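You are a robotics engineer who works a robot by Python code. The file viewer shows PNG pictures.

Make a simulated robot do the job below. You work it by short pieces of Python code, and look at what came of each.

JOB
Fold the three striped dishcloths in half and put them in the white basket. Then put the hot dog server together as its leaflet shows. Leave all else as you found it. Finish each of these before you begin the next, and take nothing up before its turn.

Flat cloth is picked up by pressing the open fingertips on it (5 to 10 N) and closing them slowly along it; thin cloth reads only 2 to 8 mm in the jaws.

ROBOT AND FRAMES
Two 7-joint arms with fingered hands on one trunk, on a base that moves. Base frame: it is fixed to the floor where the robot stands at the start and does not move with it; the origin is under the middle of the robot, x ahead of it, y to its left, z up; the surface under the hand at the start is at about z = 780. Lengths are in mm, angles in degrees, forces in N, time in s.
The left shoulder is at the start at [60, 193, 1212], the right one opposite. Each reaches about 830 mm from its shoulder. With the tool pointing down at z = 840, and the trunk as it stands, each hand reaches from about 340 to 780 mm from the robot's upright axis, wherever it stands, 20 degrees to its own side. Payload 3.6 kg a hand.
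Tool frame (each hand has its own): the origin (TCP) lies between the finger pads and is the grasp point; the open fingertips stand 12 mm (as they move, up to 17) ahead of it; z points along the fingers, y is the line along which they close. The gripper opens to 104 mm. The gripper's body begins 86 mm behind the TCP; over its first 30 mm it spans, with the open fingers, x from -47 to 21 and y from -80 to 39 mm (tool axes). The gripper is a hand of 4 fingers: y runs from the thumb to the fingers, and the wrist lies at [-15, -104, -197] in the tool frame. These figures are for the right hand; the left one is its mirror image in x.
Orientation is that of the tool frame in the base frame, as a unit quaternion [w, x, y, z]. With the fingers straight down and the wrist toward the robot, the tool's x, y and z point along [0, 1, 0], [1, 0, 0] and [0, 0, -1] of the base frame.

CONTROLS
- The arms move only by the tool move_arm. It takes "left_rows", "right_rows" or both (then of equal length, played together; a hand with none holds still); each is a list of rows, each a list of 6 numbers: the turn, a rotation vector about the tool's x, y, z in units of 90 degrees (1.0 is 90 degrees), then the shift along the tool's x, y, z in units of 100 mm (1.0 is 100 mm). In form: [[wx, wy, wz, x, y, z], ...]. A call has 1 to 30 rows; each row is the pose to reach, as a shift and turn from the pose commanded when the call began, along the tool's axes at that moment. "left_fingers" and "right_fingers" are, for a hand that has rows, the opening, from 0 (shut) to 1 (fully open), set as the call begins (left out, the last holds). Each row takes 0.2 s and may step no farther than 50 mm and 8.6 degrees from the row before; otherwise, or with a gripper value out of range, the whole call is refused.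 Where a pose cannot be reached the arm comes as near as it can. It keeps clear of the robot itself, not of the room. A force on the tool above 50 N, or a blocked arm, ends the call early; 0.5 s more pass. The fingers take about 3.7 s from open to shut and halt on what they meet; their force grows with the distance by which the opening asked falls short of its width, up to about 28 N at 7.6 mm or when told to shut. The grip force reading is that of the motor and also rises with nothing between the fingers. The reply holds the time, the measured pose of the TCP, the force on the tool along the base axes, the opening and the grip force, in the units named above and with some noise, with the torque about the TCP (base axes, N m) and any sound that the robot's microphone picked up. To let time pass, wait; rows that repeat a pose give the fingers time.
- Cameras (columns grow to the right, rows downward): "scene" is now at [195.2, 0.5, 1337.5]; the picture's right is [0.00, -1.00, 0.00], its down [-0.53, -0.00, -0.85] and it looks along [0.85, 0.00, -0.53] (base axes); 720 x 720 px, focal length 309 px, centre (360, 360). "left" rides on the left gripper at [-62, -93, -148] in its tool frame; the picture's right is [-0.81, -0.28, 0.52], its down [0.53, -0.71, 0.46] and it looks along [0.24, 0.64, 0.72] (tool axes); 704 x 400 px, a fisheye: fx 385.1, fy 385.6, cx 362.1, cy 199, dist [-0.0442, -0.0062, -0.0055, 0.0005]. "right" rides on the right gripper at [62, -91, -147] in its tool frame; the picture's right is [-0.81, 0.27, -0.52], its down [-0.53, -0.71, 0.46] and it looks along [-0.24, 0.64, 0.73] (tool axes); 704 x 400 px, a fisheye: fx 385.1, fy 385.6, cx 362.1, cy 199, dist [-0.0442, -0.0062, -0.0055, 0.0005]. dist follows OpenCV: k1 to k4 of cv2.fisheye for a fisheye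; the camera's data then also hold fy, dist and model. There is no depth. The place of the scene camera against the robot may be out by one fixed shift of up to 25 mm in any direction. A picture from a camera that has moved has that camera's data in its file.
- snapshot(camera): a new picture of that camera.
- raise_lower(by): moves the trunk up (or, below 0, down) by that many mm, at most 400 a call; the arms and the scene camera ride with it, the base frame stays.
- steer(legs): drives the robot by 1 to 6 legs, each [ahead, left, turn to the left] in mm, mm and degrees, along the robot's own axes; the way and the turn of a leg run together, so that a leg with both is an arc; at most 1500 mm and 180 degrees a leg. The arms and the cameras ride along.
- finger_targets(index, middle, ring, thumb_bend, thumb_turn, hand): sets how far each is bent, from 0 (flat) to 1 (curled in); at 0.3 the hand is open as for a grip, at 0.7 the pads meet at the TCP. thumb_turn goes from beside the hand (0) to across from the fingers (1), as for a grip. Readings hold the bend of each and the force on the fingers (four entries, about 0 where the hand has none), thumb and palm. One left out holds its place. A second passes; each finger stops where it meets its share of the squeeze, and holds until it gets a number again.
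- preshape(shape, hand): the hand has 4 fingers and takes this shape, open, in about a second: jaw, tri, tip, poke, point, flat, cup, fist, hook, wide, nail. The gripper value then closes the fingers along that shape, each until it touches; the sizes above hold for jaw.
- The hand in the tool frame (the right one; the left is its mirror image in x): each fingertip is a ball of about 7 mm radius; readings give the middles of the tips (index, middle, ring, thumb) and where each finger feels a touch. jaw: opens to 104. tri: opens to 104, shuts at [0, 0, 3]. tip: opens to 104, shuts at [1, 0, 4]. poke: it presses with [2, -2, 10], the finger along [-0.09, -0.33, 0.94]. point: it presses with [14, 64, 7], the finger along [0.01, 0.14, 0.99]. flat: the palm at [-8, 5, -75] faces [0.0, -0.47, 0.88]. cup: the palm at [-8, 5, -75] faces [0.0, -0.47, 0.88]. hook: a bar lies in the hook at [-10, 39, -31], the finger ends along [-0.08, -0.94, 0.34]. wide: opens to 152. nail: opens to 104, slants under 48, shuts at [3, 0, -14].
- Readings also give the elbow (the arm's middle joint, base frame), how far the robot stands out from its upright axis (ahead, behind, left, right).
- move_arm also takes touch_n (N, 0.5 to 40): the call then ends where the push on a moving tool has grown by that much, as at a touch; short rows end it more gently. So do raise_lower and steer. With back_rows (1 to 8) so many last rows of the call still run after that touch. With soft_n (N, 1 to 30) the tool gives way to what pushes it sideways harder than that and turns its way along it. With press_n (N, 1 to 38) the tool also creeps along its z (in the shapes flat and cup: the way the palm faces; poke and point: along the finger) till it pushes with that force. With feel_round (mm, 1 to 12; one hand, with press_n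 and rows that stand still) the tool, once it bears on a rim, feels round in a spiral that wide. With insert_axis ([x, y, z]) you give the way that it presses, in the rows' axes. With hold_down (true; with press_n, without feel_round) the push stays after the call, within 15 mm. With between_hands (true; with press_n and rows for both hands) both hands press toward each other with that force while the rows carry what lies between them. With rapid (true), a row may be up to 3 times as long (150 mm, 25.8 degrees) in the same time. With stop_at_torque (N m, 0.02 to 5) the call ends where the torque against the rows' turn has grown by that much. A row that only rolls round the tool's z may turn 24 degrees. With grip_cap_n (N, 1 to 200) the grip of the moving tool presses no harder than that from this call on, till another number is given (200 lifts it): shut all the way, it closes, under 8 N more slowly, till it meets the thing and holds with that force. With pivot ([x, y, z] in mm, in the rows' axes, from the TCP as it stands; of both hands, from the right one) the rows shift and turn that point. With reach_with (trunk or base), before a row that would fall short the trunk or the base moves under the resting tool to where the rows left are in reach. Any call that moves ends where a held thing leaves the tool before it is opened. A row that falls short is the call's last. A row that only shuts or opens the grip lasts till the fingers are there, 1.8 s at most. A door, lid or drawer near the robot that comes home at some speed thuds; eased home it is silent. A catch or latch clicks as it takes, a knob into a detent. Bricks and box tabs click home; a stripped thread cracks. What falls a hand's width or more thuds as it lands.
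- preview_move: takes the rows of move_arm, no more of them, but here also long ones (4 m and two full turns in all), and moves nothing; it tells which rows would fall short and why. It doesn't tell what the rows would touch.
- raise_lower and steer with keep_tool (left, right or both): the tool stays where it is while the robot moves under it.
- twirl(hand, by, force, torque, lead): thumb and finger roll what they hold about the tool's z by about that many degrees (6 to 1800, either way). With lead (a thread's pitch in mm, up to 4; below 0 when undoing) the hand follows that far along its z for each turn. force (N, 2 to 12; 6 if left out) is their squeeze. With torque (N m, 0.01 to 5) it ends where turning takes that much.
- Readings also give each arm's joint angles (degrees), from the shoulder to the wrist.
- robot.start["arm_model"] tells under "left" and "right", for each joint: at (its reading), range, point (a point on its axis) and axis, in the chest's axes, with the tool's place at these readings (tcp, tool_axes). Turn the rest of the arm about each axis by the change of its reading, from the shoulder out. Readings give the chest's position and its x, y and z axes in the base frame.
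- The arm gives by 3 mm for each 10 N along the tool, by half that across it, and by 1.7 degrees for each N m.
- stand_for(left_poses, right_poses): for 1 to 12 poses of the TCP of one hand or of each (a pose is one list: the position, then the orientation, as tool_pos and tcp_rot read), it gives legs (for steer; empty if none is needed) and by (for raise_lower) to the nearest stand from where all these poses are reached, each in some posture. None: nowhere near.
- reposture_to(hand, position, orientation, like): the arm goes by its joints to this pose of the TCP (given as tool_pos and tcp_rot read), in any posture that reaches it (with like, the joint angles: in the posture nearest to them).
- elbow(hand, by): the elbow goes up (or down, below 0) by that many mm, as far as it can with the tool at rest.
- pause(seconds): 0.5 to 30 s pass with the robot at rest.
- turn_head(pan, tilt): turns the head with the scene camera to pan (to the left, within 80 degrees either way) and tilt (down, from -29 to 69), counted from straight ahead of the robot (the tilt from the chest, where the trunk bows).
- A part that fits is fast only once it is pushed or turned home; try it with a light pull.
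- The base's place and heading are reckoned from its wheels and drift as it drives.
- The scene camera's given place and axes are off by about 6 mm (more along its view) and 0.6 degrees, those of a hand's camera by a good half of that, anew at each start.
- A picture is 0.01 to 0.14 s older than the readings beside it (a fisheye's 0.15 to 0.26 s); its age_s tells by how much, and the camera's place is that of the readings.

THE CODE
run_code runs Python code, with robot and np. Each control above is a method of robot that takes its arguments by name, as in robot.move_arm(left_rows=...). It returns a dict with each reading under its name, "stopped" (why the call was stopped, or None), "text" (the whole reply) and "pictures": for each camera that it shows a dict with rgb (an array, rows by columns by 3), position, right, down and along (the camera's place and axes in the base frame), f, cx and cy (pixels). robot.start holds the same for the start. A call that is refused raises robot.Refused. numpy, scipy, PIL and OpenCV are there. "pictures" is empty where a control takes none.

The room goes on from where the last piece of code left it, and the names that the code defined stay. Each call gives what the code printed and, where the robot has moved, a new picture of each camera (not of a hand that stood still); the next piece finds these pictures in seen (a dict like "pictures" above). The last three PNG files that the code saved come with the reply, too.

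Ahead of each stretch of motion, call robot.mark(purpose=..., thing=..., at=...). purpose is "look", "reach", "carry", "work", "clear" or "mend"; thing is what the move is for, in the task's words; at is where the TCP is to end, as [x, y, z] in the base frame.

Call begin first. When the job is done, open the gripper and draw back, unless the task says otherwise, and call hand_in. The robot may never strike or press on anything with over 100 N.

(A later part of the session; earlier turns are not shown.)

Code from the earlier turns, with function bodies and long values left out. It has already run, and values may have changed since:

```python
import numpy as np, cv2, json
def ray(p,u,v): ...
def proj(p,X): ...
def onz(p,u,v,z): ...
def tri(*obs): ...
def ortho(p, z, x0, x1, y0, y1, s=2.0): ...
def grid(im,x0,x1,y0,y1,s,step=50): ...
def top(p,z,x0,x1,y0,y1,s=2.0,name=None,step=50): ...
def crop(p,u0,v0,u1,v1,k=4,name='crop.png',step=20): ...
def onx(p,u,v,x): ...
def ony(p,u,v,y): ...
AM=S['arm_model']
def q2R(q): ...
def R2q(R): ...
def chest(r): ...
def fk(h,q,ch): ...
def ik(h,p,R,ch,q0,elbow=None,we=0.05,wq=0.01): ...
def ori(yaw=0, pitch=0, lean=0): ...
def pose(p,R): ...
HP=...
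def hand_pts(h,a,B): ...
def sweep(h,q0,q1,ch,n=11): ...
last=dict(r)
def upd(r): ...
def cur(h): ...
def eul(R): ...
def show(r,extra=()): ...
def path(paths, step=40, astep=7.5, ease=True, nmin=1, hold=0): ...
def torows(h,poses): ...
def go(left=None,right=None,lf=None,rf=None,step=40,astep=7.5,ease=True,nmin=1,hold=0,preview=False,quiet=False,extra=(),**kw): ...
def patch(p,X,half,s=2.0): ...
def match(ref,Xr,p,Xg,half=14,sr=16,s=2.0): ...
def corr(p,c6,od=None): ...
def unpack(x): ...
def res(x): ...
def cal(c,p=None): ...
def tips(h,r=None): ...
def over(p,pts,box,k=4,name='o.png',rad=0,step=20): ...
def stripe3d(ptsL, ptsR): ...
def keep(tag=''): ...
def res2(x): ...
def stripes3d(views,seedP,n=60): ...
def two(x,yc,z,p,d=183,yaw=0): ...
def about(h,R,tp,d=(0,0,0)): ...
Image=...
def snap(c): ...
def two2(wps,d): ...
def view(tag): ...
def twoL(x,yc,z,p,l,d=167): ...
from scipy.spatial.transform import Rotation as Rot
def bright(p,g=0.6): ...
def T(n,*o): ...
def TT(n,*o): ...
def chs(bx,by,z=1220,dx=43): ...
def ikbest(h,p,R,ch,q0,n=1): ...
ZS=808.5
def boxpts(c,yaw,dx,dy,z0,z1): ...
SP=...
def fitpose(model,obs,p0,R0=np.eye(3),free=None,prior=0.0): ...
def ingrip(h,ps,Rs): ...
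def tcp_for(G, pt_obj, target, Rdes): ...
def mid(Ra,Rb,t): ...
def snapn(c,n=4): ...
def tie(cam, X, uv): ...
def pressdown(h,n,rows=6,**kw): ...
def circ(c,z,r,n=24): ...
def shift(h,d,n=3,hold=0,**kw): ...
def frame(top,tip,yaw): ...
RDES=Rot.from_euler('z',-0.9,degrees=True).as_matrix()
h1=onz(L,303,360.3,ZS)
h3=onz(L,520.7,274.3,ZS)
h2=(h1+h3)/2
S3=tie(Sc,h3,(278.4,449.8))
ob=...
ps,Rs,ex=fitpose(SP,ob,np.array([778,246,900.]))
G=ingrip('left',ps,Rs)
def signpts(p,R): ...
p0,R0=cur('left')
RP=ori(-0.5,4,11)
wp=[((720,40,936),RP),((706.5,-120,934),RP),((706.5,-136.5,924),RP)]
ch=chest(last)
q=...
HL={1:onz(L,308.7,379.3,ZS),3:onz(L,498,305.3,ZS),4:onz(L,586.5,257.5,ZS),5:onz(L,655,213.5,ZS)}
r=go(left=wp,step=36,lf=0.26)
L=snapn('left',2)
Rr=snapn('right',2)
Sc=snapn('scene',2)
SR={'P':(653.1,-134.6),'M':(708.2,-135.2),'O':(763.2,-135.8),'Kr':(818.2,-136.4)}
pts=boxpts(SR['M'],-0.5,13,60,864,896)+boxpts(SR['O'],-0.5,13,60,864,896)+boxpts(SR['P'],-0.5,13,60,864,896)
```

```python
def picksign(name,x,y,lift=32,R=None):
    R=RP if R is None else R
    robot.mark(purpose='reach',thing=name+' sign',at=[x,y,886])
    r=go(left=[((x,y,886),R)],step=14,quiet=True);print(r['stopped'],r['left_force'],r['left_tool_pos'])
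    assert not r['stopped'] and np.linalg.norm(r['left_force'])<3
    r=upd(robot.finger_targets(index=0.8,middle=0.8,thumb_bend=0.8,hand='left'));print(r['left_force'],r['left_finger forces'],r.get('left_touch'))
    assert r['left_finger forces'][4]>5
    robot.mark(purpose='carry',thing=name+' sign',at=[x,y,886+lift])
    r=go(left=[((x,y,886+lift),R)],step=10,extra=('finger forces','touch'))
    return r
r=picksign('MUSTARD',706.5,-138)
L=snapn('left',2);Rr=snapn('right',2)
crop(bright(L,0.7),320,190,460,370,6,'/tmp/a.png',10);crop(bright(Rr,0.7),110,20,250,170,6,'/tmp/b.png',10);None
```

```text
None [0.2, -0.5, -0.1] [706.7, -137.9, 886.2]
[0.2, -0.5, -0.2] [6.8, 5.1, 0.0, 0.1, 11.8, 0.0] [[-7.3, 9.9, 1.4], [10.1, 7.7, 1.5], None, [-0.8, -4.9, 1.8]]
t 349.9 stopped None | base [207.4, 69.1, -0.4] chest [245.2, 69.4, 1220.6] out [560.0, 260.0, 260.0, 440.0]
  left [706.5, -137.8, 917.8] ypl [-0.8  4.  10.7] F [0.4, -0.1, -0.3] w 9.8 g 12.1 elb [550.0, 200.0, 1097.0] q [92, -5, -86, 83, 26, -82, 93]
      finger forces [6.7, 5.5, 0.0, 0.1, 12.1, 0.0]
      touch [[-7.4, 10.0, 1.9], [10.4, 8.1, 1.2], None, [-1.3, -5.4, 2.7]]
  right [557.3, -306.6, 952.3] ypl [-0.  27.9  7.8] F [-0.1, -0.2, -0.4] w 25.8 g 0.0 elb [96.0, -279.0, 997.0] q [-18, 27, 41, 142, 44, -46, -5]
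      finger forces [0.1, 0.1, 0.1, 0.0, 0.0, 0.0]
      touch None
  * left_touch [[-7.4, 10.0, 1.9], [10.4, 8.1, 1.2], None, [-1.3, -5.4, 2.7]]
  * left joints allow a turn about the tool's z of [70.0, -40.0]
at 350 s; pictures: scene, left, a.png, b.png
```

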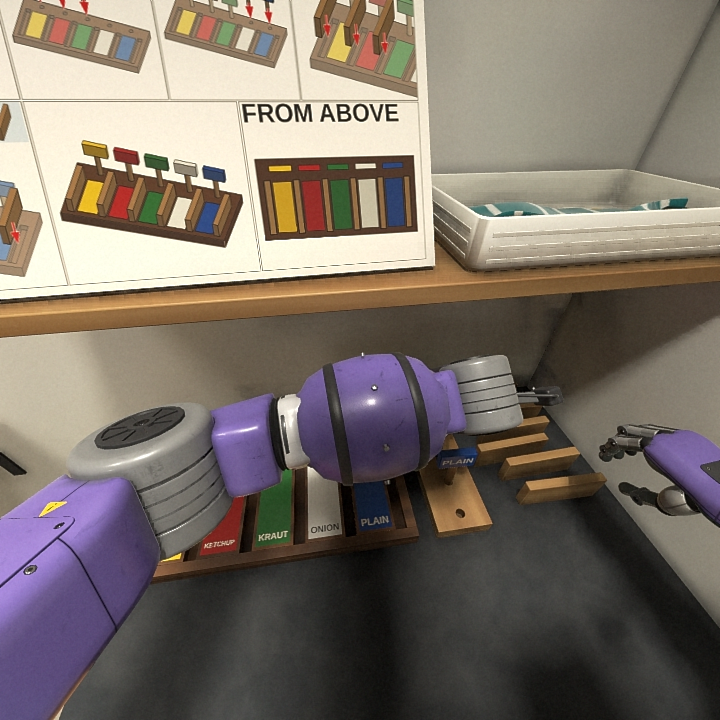

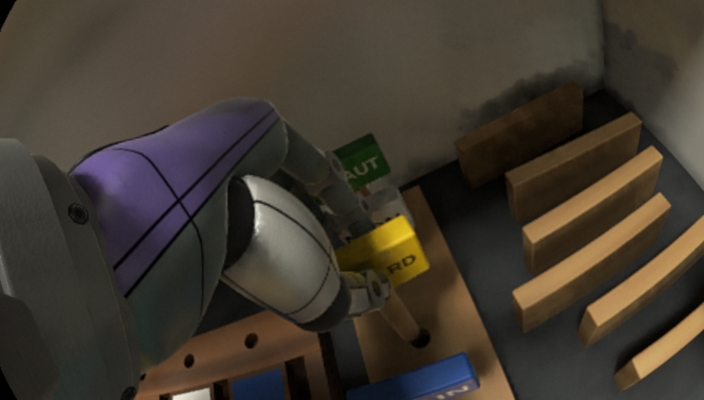

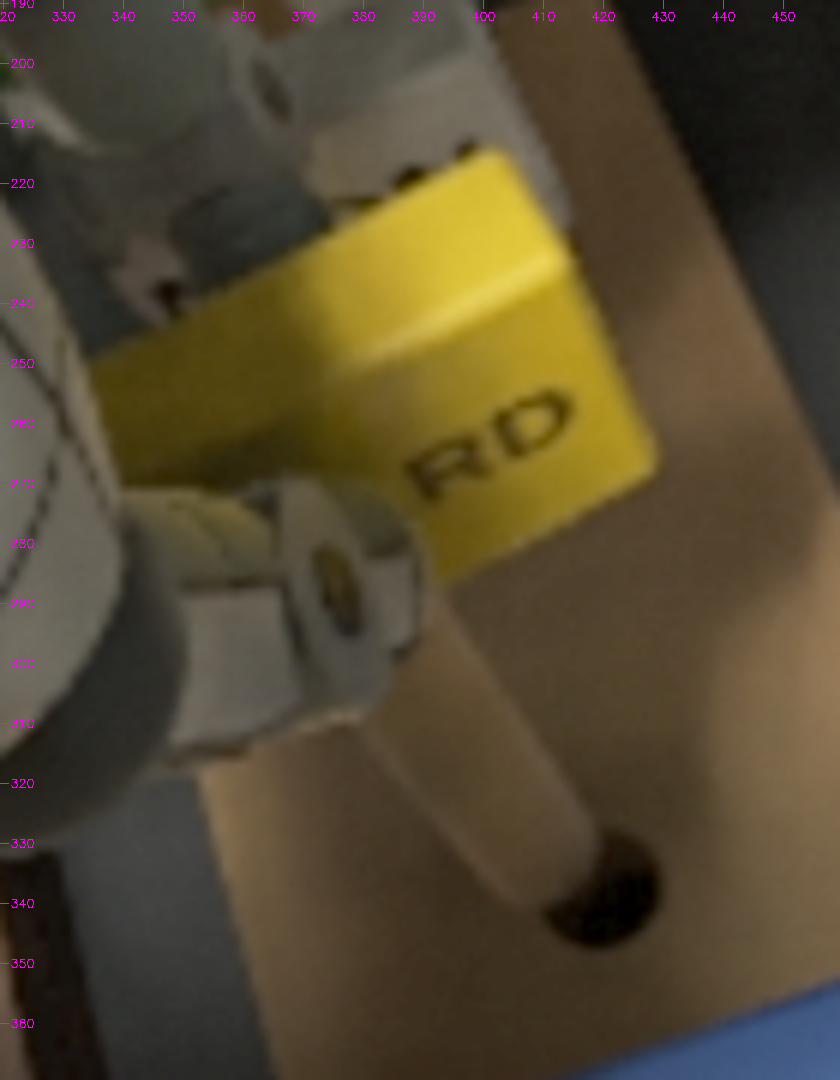

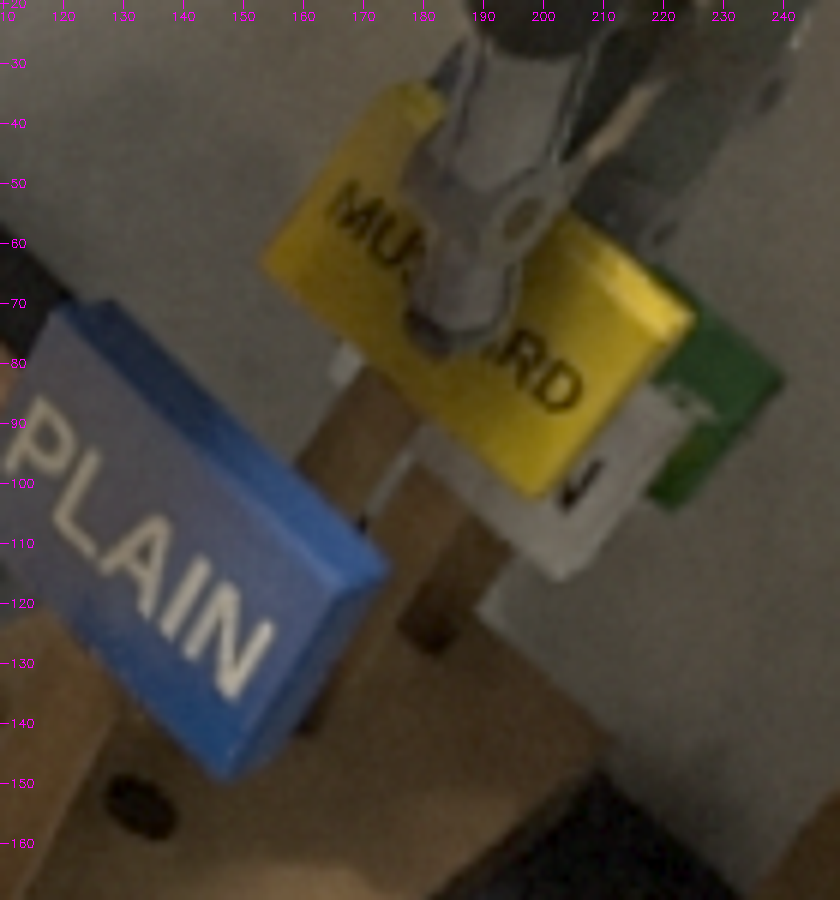

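```python
import inspect
show(last,('finger forces','touch'))
L=snapn('left',4);Rr=snapn('right',4);Sc=snapn('scene',4)
Image.fromarray(L['rgb']).save('a.png');Image.fromarray(Rr['rgb']).save('b.png');Image.fromarray(Sc['rgb']).save('c.png')
```

```text
t 349.9 stopped None | base [207.4, 69.1, -0.4] chest [245.2, 69.4, 1220.6] out [560.0, 260.0, 260.0, 440.0]
  left [706.5, -137.8, 917.8] ypl [-0.8  4.  10.7] F [0.4, -0.1, -0.3] w 9.8 g 12.1 elb [550.0, 200.0, 1097.0] q [92, -5, -86, 83, 26, -82, 93]
      finger forces [6.7, 5.5, 0.0, 0.1, 12.1, 0.0]
      touch [[-7.4, 10.0, 1.9], [10.4, 8.1, 1.2], None, [-1.3, -5.4, 2.7]]
  right [557.3, -306.6, 952.3] ypl [-0.  27.9  7.8] F [-0.1, -0.2, -0.4] w 25.8 g 0.0 elb [96.0, -279.0, 997.0] q [-18, 27, 41, 142, 44, -46, -5]
      finger forces [0.1, 0.1, 0.1, 0.0, 0.0, 0.0]
      touch [[10.3, 35.4, 11.5], None, None, None]
  * left joints allow a turn about the tool's z of [70.0, -40.0]
  * right joints allow a turn about the tool's z of [20.0, -230.0]
  * left_mean force [0.18, -0.31, -0.12]
  * right_mean force [-0.03, -0.05, -0.43]
  * stopped in row 4 (left hand) the force on the tool changed by as much as was asked; the commanded pose now lies on the row's line, as far along as the tool got
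  * left_touch [[-7.4, 10.0, 1.9], [10.4, 8.1, 1.2], None, [-1.3, -5.4, 2.7]]
  * right_touch [[10.3, 35.4, 11.5], None, None, None]
  * stopped in row 5 (right hand) the held thing left the tool; the commanded pose is now the measured one
  * stopped in row 3 (left hand) the force on the tool changed by as much as was asked; the commanded pose now lies on the row's line, as far along as the tool got
  * stopped in row 8 (left hand) the force on the tool changed by as much as was asked; the commanded pose now lies on the row's line, as far along as the tool got
at 350 s; pictures: a.png, b.png, c.png
```

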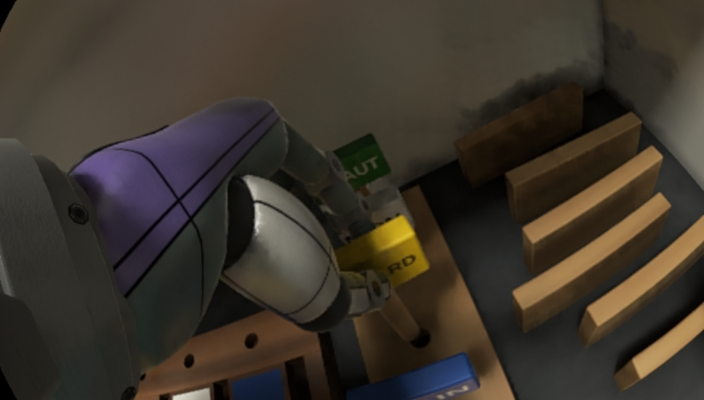

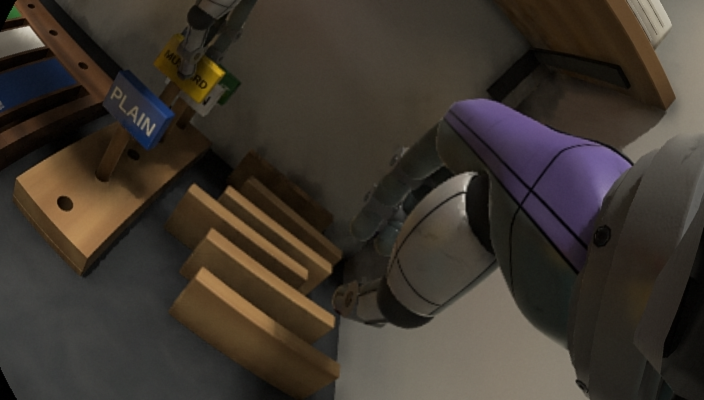

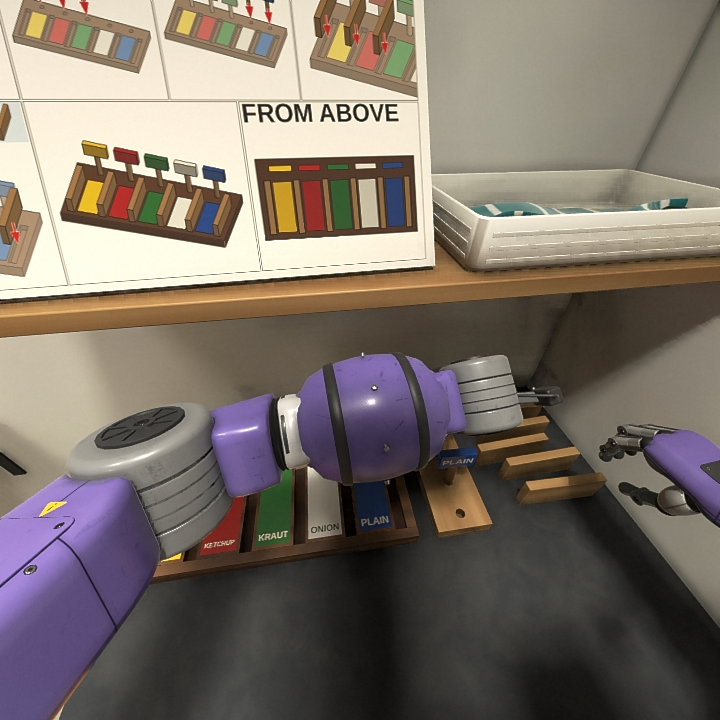

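```python
obs=[(L,'tfr',415,233),(L,'tbr',403,213),(L,'bfr',429.5,268),(L,'tip',409.5,332),(Rr,'tfr',220,75),(Rr,'tbr',225.5,72),(Rr,'bfr',198.5,103),(Rr,'bfl',152.5,63.5),(Rr,'tfl',174,34.5)]
ps,Rs,_=fitpose(SP,obs,np.array([708,-135,929]))
G=ingrip('left',ps,Rs);print(G[0],Rot.from_matrix(Rs).as_euler('ZYX',degrees=True))
over(bright(L,0.7) if False else L,signpts(ps,Rs),(330,190,460,360),6,'a.png')
over(Rr,signpts(ps,Rs),(120,15,260,175),6,'b.png')
H={1:(762.9,324.3),2:(762.2,243.8),3:(761.0,164.2),4:(759.9,83.5),5:(758.6,4.5)}
pt,Rt=tcp_for(G,SP['tip'],(*H[1],ZS+12),RDES);print(pt,eul(Rt))
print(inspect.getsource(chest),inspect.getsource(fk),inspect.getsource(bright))
```

```text
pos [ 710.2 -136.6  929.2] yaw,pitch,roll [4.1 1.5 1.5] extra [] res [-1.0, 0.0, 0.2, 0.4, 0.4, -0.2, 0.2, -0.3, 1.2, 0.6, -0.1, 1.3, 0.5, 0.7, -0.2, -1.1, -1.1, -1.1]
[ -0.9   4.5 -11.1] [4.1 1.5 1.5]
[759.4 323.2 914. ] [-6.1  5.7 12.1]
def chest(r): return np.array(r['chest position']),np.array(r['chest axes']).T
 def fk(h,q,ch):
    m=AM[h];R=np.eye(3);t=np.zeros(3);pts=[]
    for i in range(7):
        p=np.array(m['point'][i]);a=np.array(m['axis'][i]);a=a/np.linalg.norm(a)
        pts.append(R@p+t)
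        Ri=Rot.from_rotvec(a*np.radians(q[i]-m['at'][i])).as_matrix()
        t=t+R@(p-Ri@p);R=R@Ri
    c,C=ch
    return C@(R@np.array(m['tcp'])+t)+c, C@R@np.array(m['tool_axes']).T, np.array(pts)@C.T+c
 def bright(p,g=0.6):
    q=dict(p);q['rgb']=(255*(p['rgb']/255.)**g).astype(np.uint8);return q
at 350 s; pictures: a.png, b.png
```

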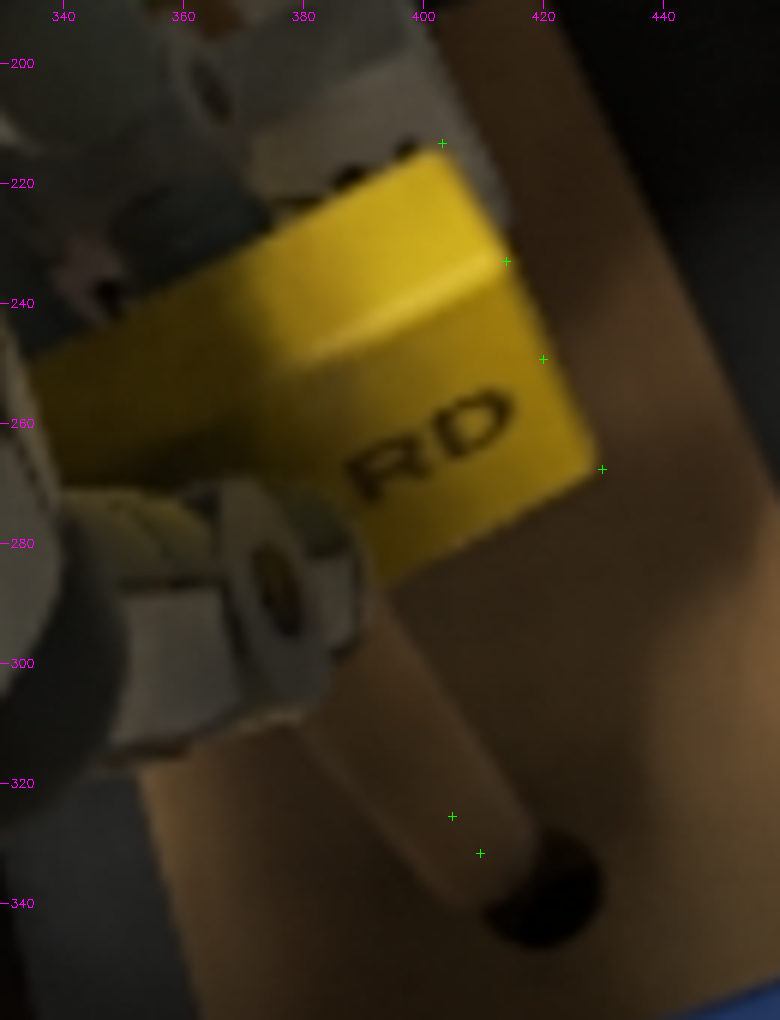

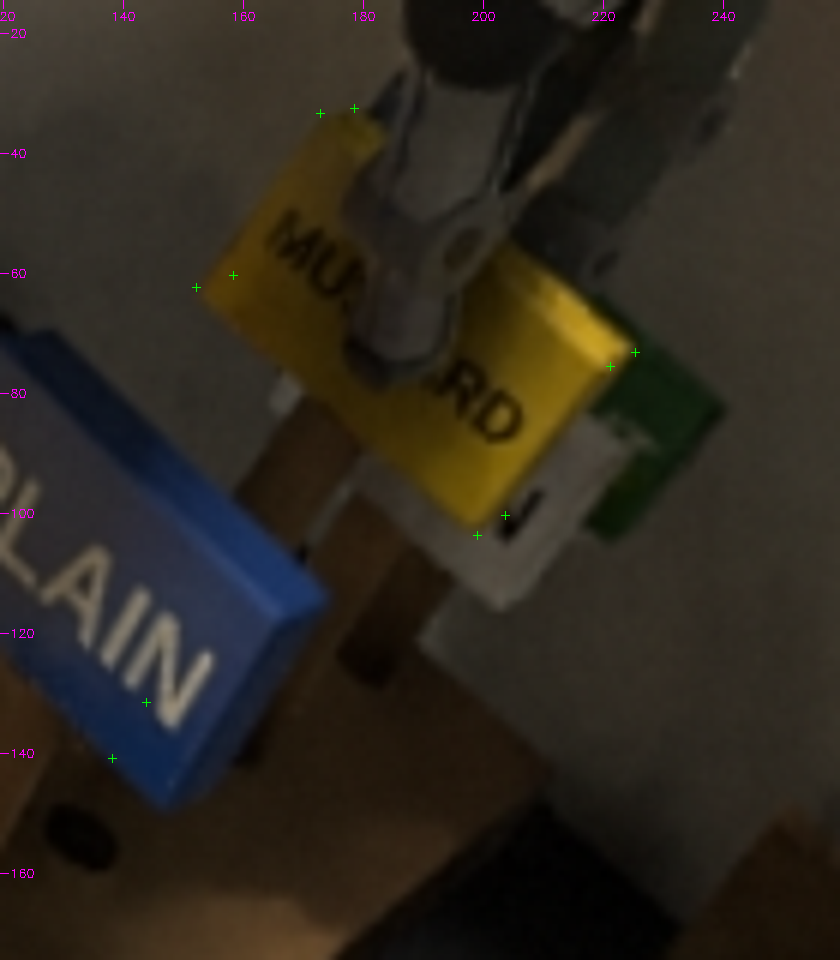

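```python
ch=chest(last);q=np.array(last['left_joint angles'])
def clear(pts):
    # min clearance of upper arm/forearm capsules (r=62) to shelf slab x>=632,z 1183..1205
    m=1e9
    for a,b in((pts[1],pts[3]),(pts[3],pts[5])):
        for t in np.linspace(0,1,20):
            P=a*(1-t)+b*t;dx=max(0,632-P[0]);dz=max(0,1183-P[2],P[2]-1205);m=min(m,np.hypot(dx,dz)-62)
    return round(m)
wp=[((708,-70,920),RP),((712,60,922),mid(RP,Rt,.3)),((716,200,922),mid(RP,Rt,.7)),((728,305,920),Rt),((pt[0],pt[1],pt[2]),Rt)]
for p,R in wp:
    q,e1,e2,pts=ik('left',np.array(p,float),R,ch,q);print(p,np.round(q),round(e1,1),round(e2,1),'elb',np.round(pts[3]),'wr',np.round(pts[5]),clear(pts))
for ez in (1150,1100,1050,1000,950):
    q2,e1,e2,pts=ik('left',pt,Rt,ch,q,elbow=np.array([450,480,ez]),we=0.1);print(np.round(q2),round(e1,1),'elb',np.round(pts[3]),clear(pts))
go(left=wp,preview=True)
```

```text
(708, -70, 920) [ 91.   7. -85.  97.  27. -83.  93.] 0.0 0.0 elb [ 555.  269. 1093.] wr [ 591.  -18. 1103.] 28
(712, 60, 922) [ 91.  32. -84. 114.  29. -76.  88.] 0.0 0.0 elb [ 526.  397. 1103.] wr [ 595.  116. 1104.] 26
(716, 200, 922) [ 90.  57. -83. 120.  36. -58.  76.] 0.0 0.0 elb [ 447.  506. 1137.] wr [ 599.  262. 1102.] 26
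(728, 305, 920) [ 91.  71. -84. 113.  49. -40.  57.] 0.0 0.0 elb [ 389.  546. 1164.] wr [ 611.  371. 1099.] 25
(np.float64(759.4031835849946), np.float64(323.16333849555843), np.float64(914.0397771687851)) [ 92.  68. -85. 104.  56. -37.  49.] 0.0 0.0 elb [ 404.  538. 1161.] wr [ 642.  390. 1093.] 22
[ 93.  68. -86. 104.  56. -37.  49.] 0.7 elb [ 405.  538. 1162.] 22
[ 63.  62. -47. 104.  55. -49.  37.] 0.8 elb [ 388.  526. 1097.] 28
[ 50.  52. -25. 104.  51. -59.  28.] 0.7 elb [ 380.  500. 1044.] 28
[ 46.  44. -14. 104.  48. -67.  20.] 0.6 elb [ 379.  471. 1008.] 28
[ 44.  37.  -7. 104.  44. -72.  15.] 0.5 elb [380. 446. 986.] 28
14 rows: every row is in reach
left fingertips at the last pose, as now bent (base frame): [[770.0, 315.0, 916.0], [771.0, 334.0, 913.0], [781.0, 348.0, 911.0], [747.0, 322.0, 912.0]]
at 350 s; pictures: scene
```

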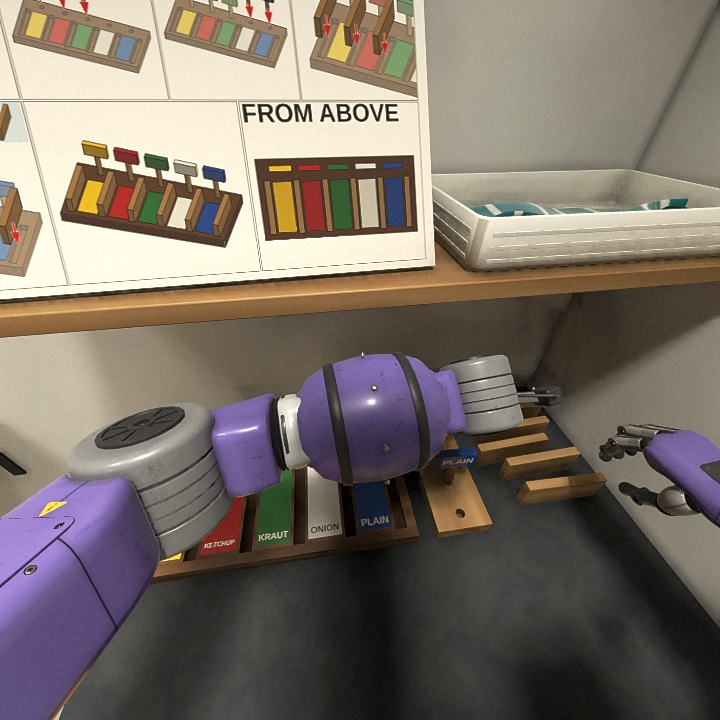

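```python
robot.mark(purpose='carry',thing='MUSTARD sign',at=list(np.round(pt)))
r=go(left=wp,extra=('finger forces','touch'))
L=snapn('left',4);Sc=snapn('scene',4)
p,R=cur('left');ps=p+R@G[0];Rs=R@G[1];tip=ps+Rs@np.array(SP['tip']);print(tip)
hh=[np.array([*H[i],ZS]) for i in H]
over(L,signpts(ps,Rs)+hh,(330,190,520,390),5,'a.png')
over(tie(Sc,hh[1],(235,455)),signpts(ps,Rs)+hh,(130,370,300,500),6,'b.png')
```

```text
t 353.3 stopped None | base [207.4, 69.1, -0.4] chest [244.9, 69.4, 1220.9] out [600.0, 260.0, 540.0, 440.0]
  left [756.7, 323.3, 915.3] ypl [-5.6  5.6 11.8] F [0.1, -0.1, 0.1] w 9.8 g 12.0 elb [401.0, 539.0, 1160.0] q [91, 68, -84, 105, 55, -38, 50]
      finger forces [6.6, 5.4, 0.1, 0.0, 12.0, 0.1]
      touch [[-7.0, 9.7, 1.2], [11.2, 7.1, 1.1], None, [-1.1, -5.1, 2.0]]
  right [557.1, -306.7, 952.3] ypl [-0.  27.9  7.8] F [0.0, 0.1, -0.5] w 25.8 g 0.1 elb [96.0, -279.0, 997.0] q [-18, 27, 41, 142, 44, -45, -5]
      finger forces [0.0, 0.1, 0.0, 0.0, 0.0, 0.0]
      touch None
  * left_touch [[-7.0, 9.7, 1.2], [11.2, 7.1, 1.1], None, [-1.1, -5.1, 2.0]]
  * left joints allow a turn about the tool's z of [10.0, -160.0]
[760.1 324.8 821.8]
at 353 s; pictures: scene, left, a.png, b.png
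```

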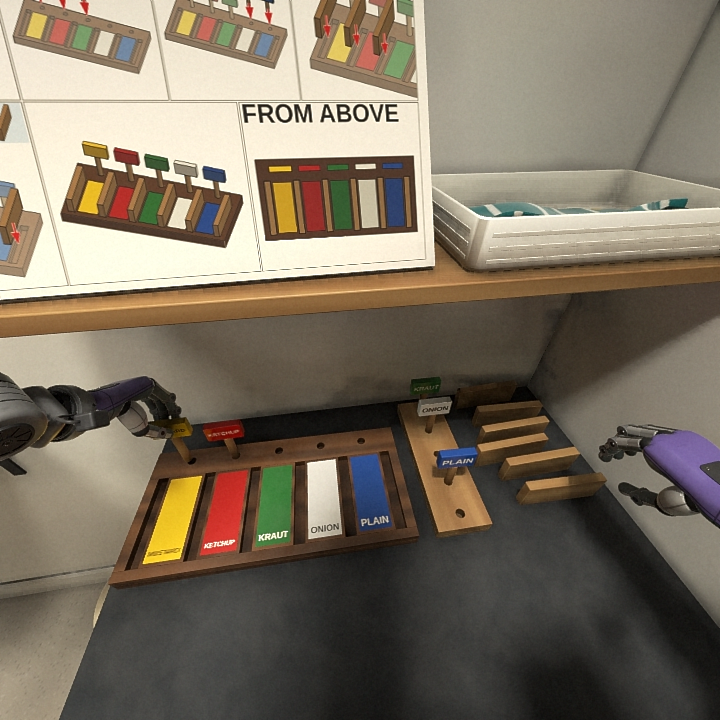

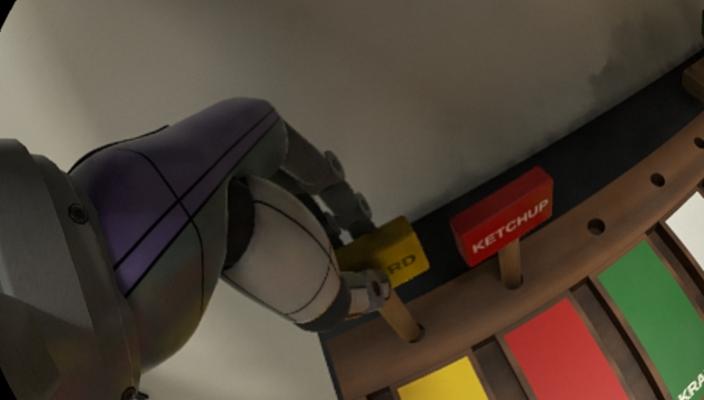

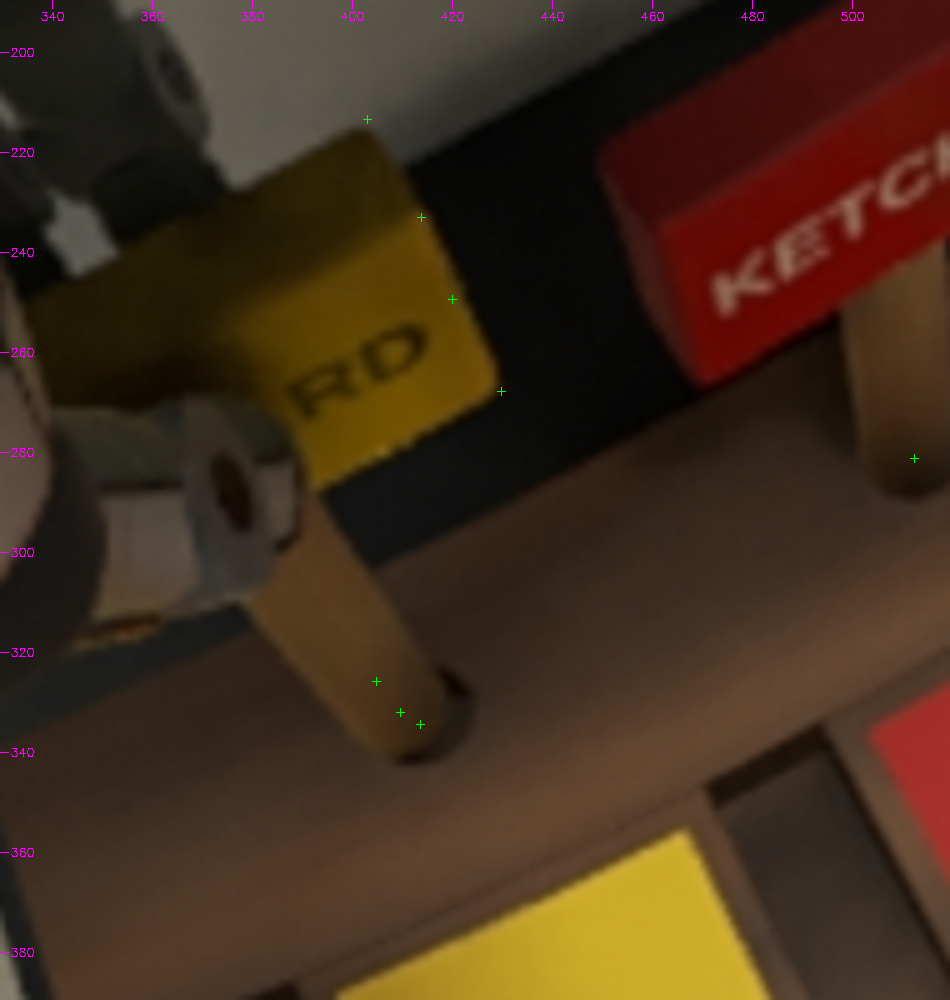

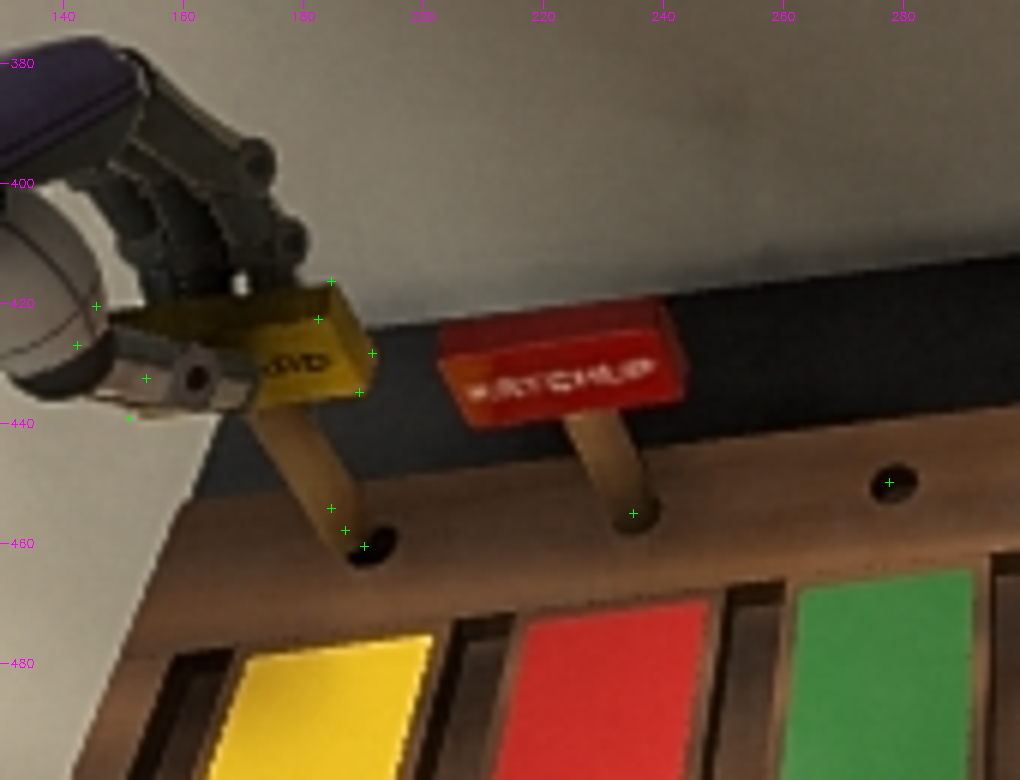

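```python
def circ(c,R,r,n=24): return [c+R@np.array([r*np.cos(a),r*np.sin(a),0]) for a in np.linspace(0,2*np.pi,n,endpoint=False)]
def dots(p,sets,box,k,name,g=0.6):
    im=crop(bright(p,g),*box,k,None,10)
    for pts,col in sets:
        for X in pts:
            u,v=proj(p,X);cv2.circle(im,(int((u-box[0]+.5)*k),int((v-box[1]+.5)*k)),1,col,-1)
    if name: Image.fromarray(im).save(name)
    return im
S1=tie(Sc,hh[0],(190.9,460.2))
def stemsets(ps,Rs,h):
    tip=ps+Rs@np.array(SP['tip'])
    return [(circ(tip,Rs,7),(0,255,0)),(circ(ps+Rs@[0,0,-70],Rs,7),(0,255,0)),(circ(h,np.eye(3),7.65),(255,0,0))]
dots(L,stemsets(ps,Rs,hh[0]),(370,285,440,355),12,'a.png')
dots(S1,stemsets(ps,Rs,hh[0]),(160,430,205,475),18,'b.png')
print(L['position'],S1['position'])
```

```text
[ 648.5  300.4 1061.7] [ 401.3   64.  1326.9]
at 353 s; pictures: a.png, b.png
```

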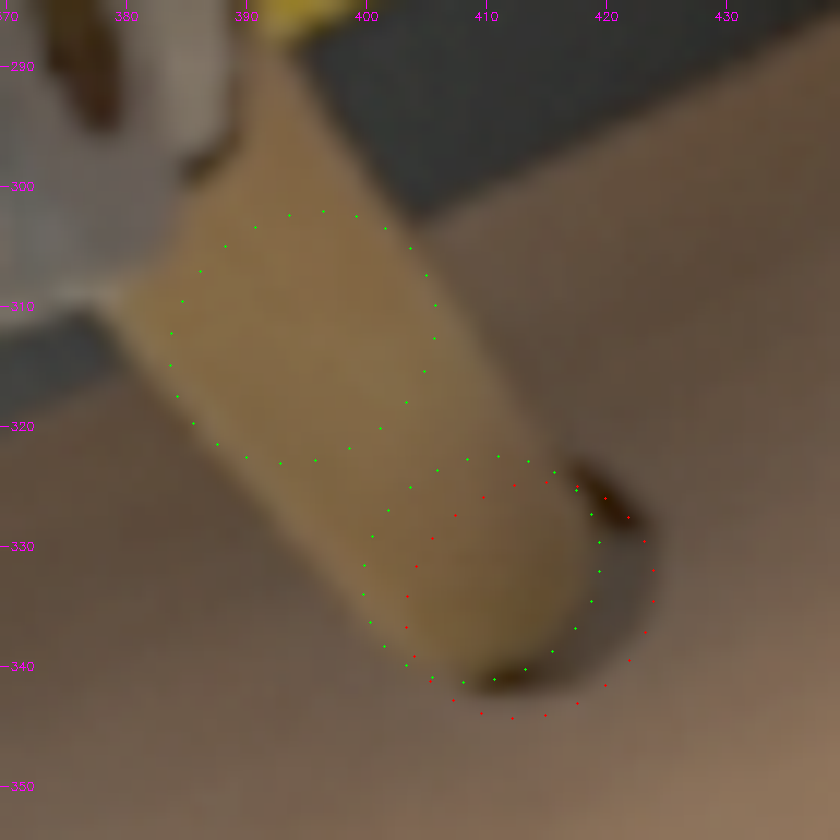

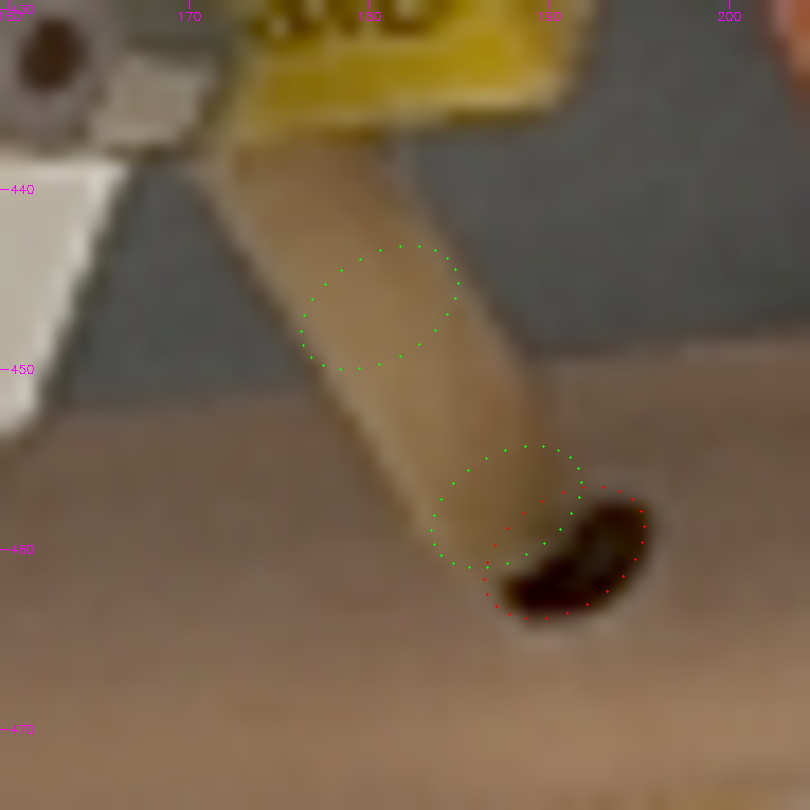

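```python
h=onz(L,413.9,332.5,ZS);print(h,proj(L,tip),proj(S1,tip))
S1=tie(Sc,h,(191.1,460.4))
tp=T('tip',(L,409.0,331.5),(S1,187.3,457.9))
for z in (819,821.8,824): print(onz(L,409,331.5,z),onz(S1,187.3,457.9,z))
print(Rot.from_matrix(Rs).as_euler('ZYX',degrees=True))
```

```text
[764.2 323.6 808.5] [409.6 331.9] [187.6 457.6]
tip [760.6 324.9 822.4] [0.4 0.4]
[761.8 325.4 819. ] [763.4 326.5 819. ]
[760.5 325.1 821.8] [761.4 325.1 821.8]
[759.5 324.9 824. ] [759.8 323.9 824. ]
[-0.5  0.1  0.2]
at 353 s; pictures: none, as the robot has not moved
```

```python
H1=h.copy()
robot.mark(purpose='carry',thing='MUSTARD sign',at=[760,322,890])
shift('left',(3.6,-1.4,-10),2,0)
L=snapn('left',3);Sc=snapn('scene',3)
p,R=cur('left');ps=p+R@G[0]+np.array([0.4,0.2,0.4]);Rs=R@G[1];tip=ps+Rs@np.array(SP['tip']);print(tip)
S1=tie(Sc,H1,(191.1,460.4))
dots(L,stemsets(ps,Rs,H1),(370,285,440,355),12,'a.png')
dots(S1,stemsets(ps,Rs,H1),(160,430,205,475),18,'b.png');
```

```text
t 354.1 None pos [760.8, 321.9, 904.8] F [0.1, 0.2, 0.0] M [0.0, 0.03, -0.02] w 9.8 ff [6.6, 5.4, 0.0, 0.1, 12.0, 0.1] {'left_touch': [[-6.4, 10.2, 2.8], [10.8, 8.2, 1.0], None, [-1.0, -5.3, 2.5]]}
[764.8 323.6 811.7]
at 354 s; pictures: scene, left, a.png, b.png
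```

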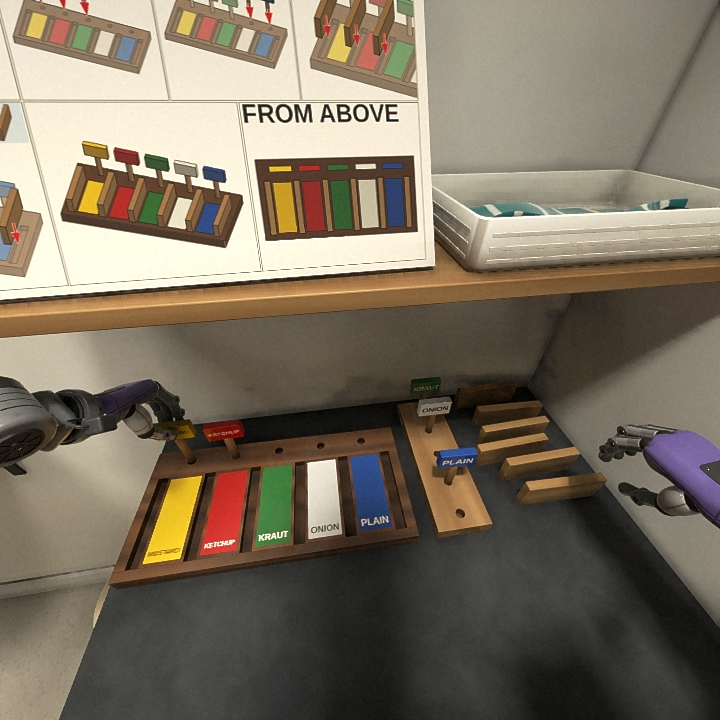

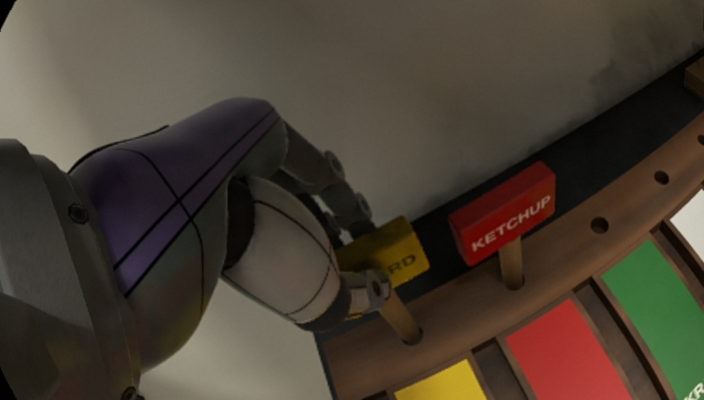

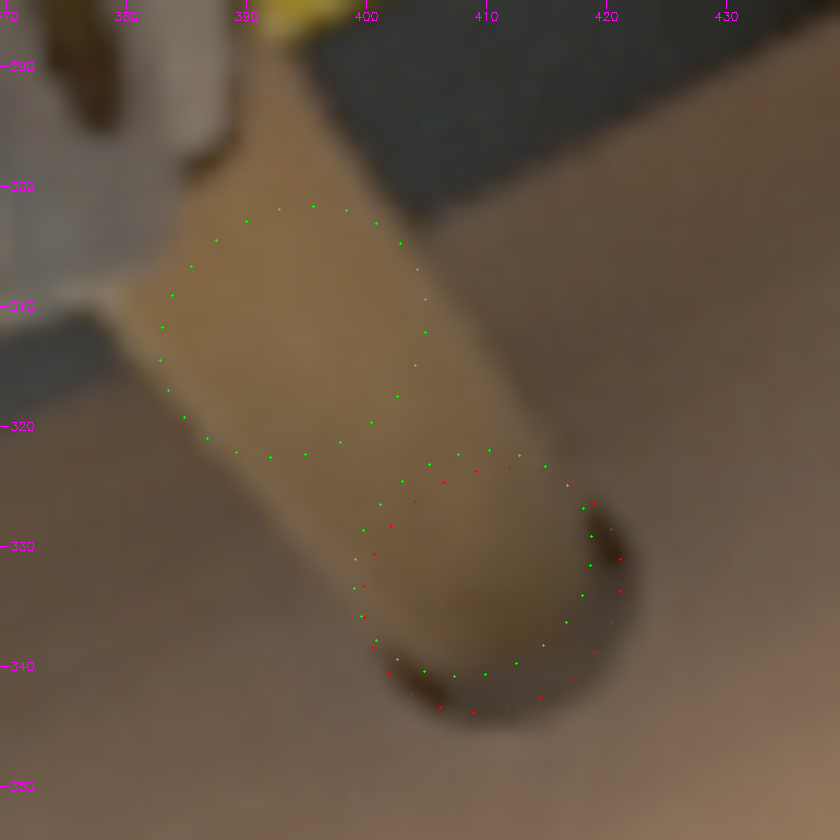

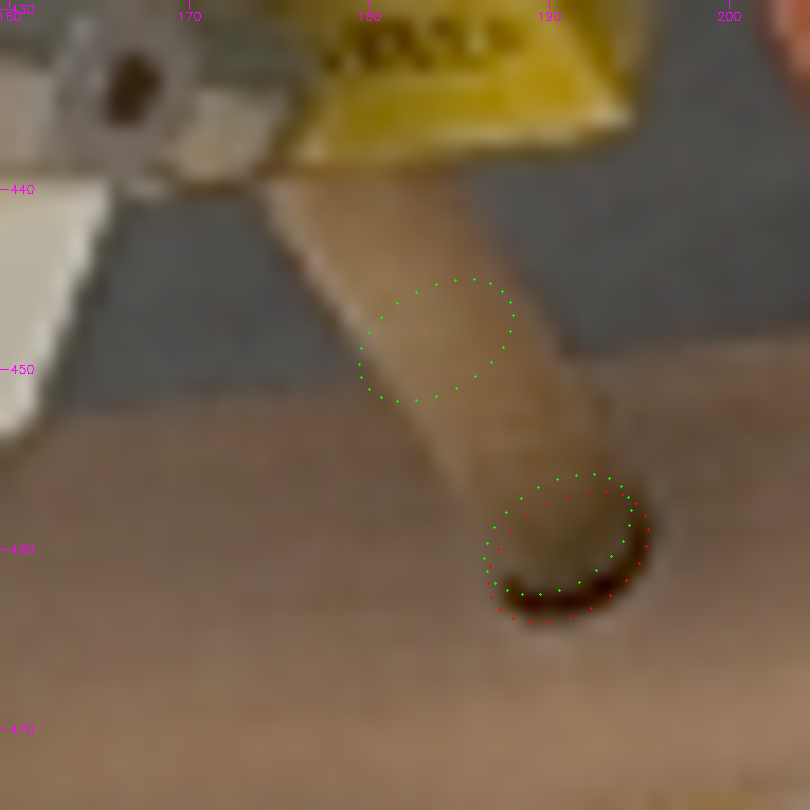

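```python
h=onz(L,411.5,334.6,ZS);d=h-tip;print(h,d)
p,R=cur('left')
dx,dy=d[0]*0.8,d[1]*0.8
rows=[[0,0,0,*(R.T@np.array([dx,dy,-z])/100)] for z in (1.5,5,9,13,17,19)]
r=upd(robot.move_arm(left_rows=rows,touch_n=2.5));print(r['stopped'],r['left_tool_pos'],r['left_force'],r['left_moment'],r['left_finger forces'],r.get('sound'))
p,R=cur('left');ps=p+R@G[0];Rs=R@G[1];print(ps+Rs@np.array(SP['tip']))
```

```text
[763.2 323.2 808.5] [-1.7 -0.4 -3.2]
stopped in row 6 (left hand): the force on the tool changed by as much as was asked; the commanded pose now lies on the row's line, as far along as the tool got [759.4, 321.1, 890.9] [0.0, -0.2, 0.4] [0.01, -0.01, 0.01] [6.8, 5.9, 0.0, 0.0, 12.6, 0.0] None
[763.  322.6 797.4]
at 356 s; pictures: scene, left
```

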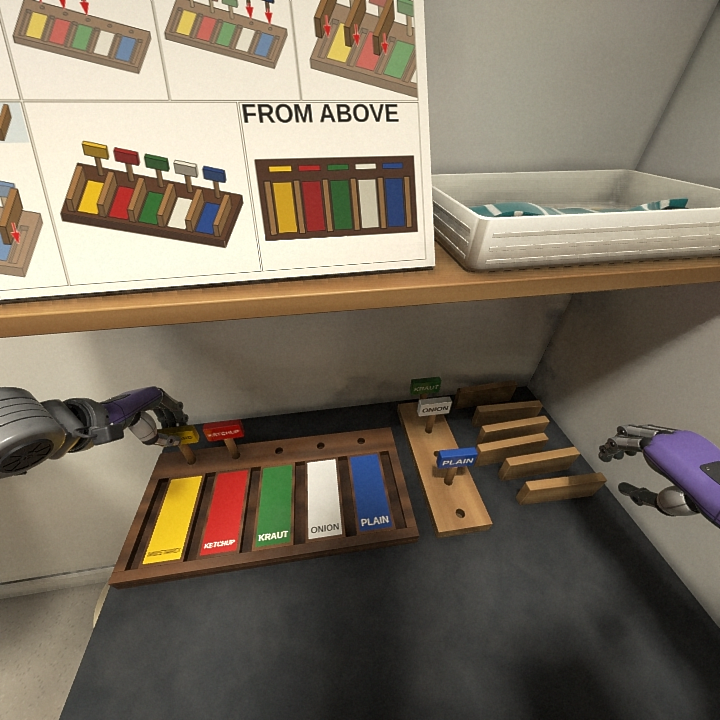

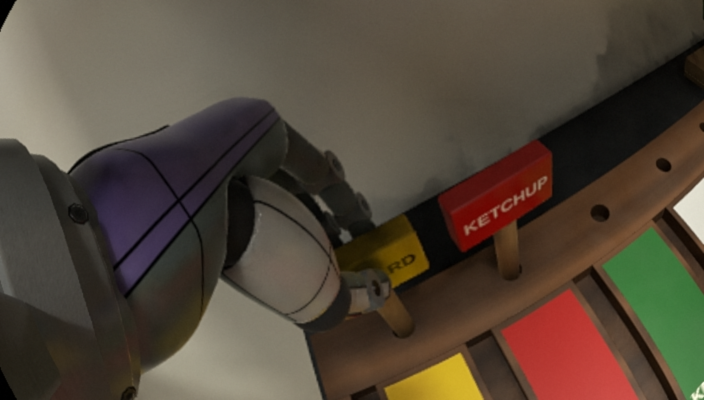

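```python
ch=chest(last);q=np.array(last['left_joint angles']);print(AM['left']['range'])
pk=np.array([816.5,-139.2,924])
for ez in (1150,1100,1050,1000,950):
    q2,e1,e2,pts=ik('left',pk,RP,ch,np.array([92,-5,-86,83,26,-82,93.]),elbow=np.array([560,160,ez]),we=0.1);print(np.round(q2),round(e1,1),'elb',np.round(pts[3]),'wr',np.round(pts[5]),clear(pts))
L=snapn('left',3);Sc=snapn('scene',3);S1=tie(Sc,H1,(191.1,460.4))
crop(bright(L),270,100,400,260,6,'a.png');crop(bright(S1),120,380,210,460,10,'b.png',10);print(HP)
```

```text
[[-66.0, 170.0], [-23.0, 147.0], [-147.0, 147.0], [2.0, 144.0], [-164.0, 164.0], [-115.0, 115.0], [-172.0, 172.0]]
[102. -13. -94.  51.  43. -60.  82.] 0.0 elb [ 555.  160. 1151.] wr [ 699.  -87. 1107.] -9
[ 92. -14. -74.  51.  26. -66.  73.] 0.2 elb [ 542.  156. 1110.] wr [ 699.  -87. 1107.] 13
[ 85. -17. -61.  51.  14. -69.  65.] 0.5 elb [ 527.  146. 1086.] wr [ 699.  -87. 1107.] 14
[ 81. -19. -52.  52.   6. -70.  60.] 1.0 elb [ 516.  136. 1073.] wr [ 698.  -86. 1107.] 14
[ 79. -21. -47.  52.   1. -70.  57.] 1.6 elb [ 508.  129. 1065.] wr [ 698.  -86. 1106.] 15
[[   6.   59.    3.    8.]
 [ -28.   60.    0.    8.]
 [   0.  -60.    2.    8.]
 [ -12.   50.  -50.   25.]
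 [ -13.    0. -100.   38.]
 [ -13.  -45. -110.   36.]
 [  62.  -91. -147.   25.]
 [ -15. -104. -197.   55.]
 [ -15.  -70. -153.   45.]]
at 356 s; pictures: a.png, b.png
```

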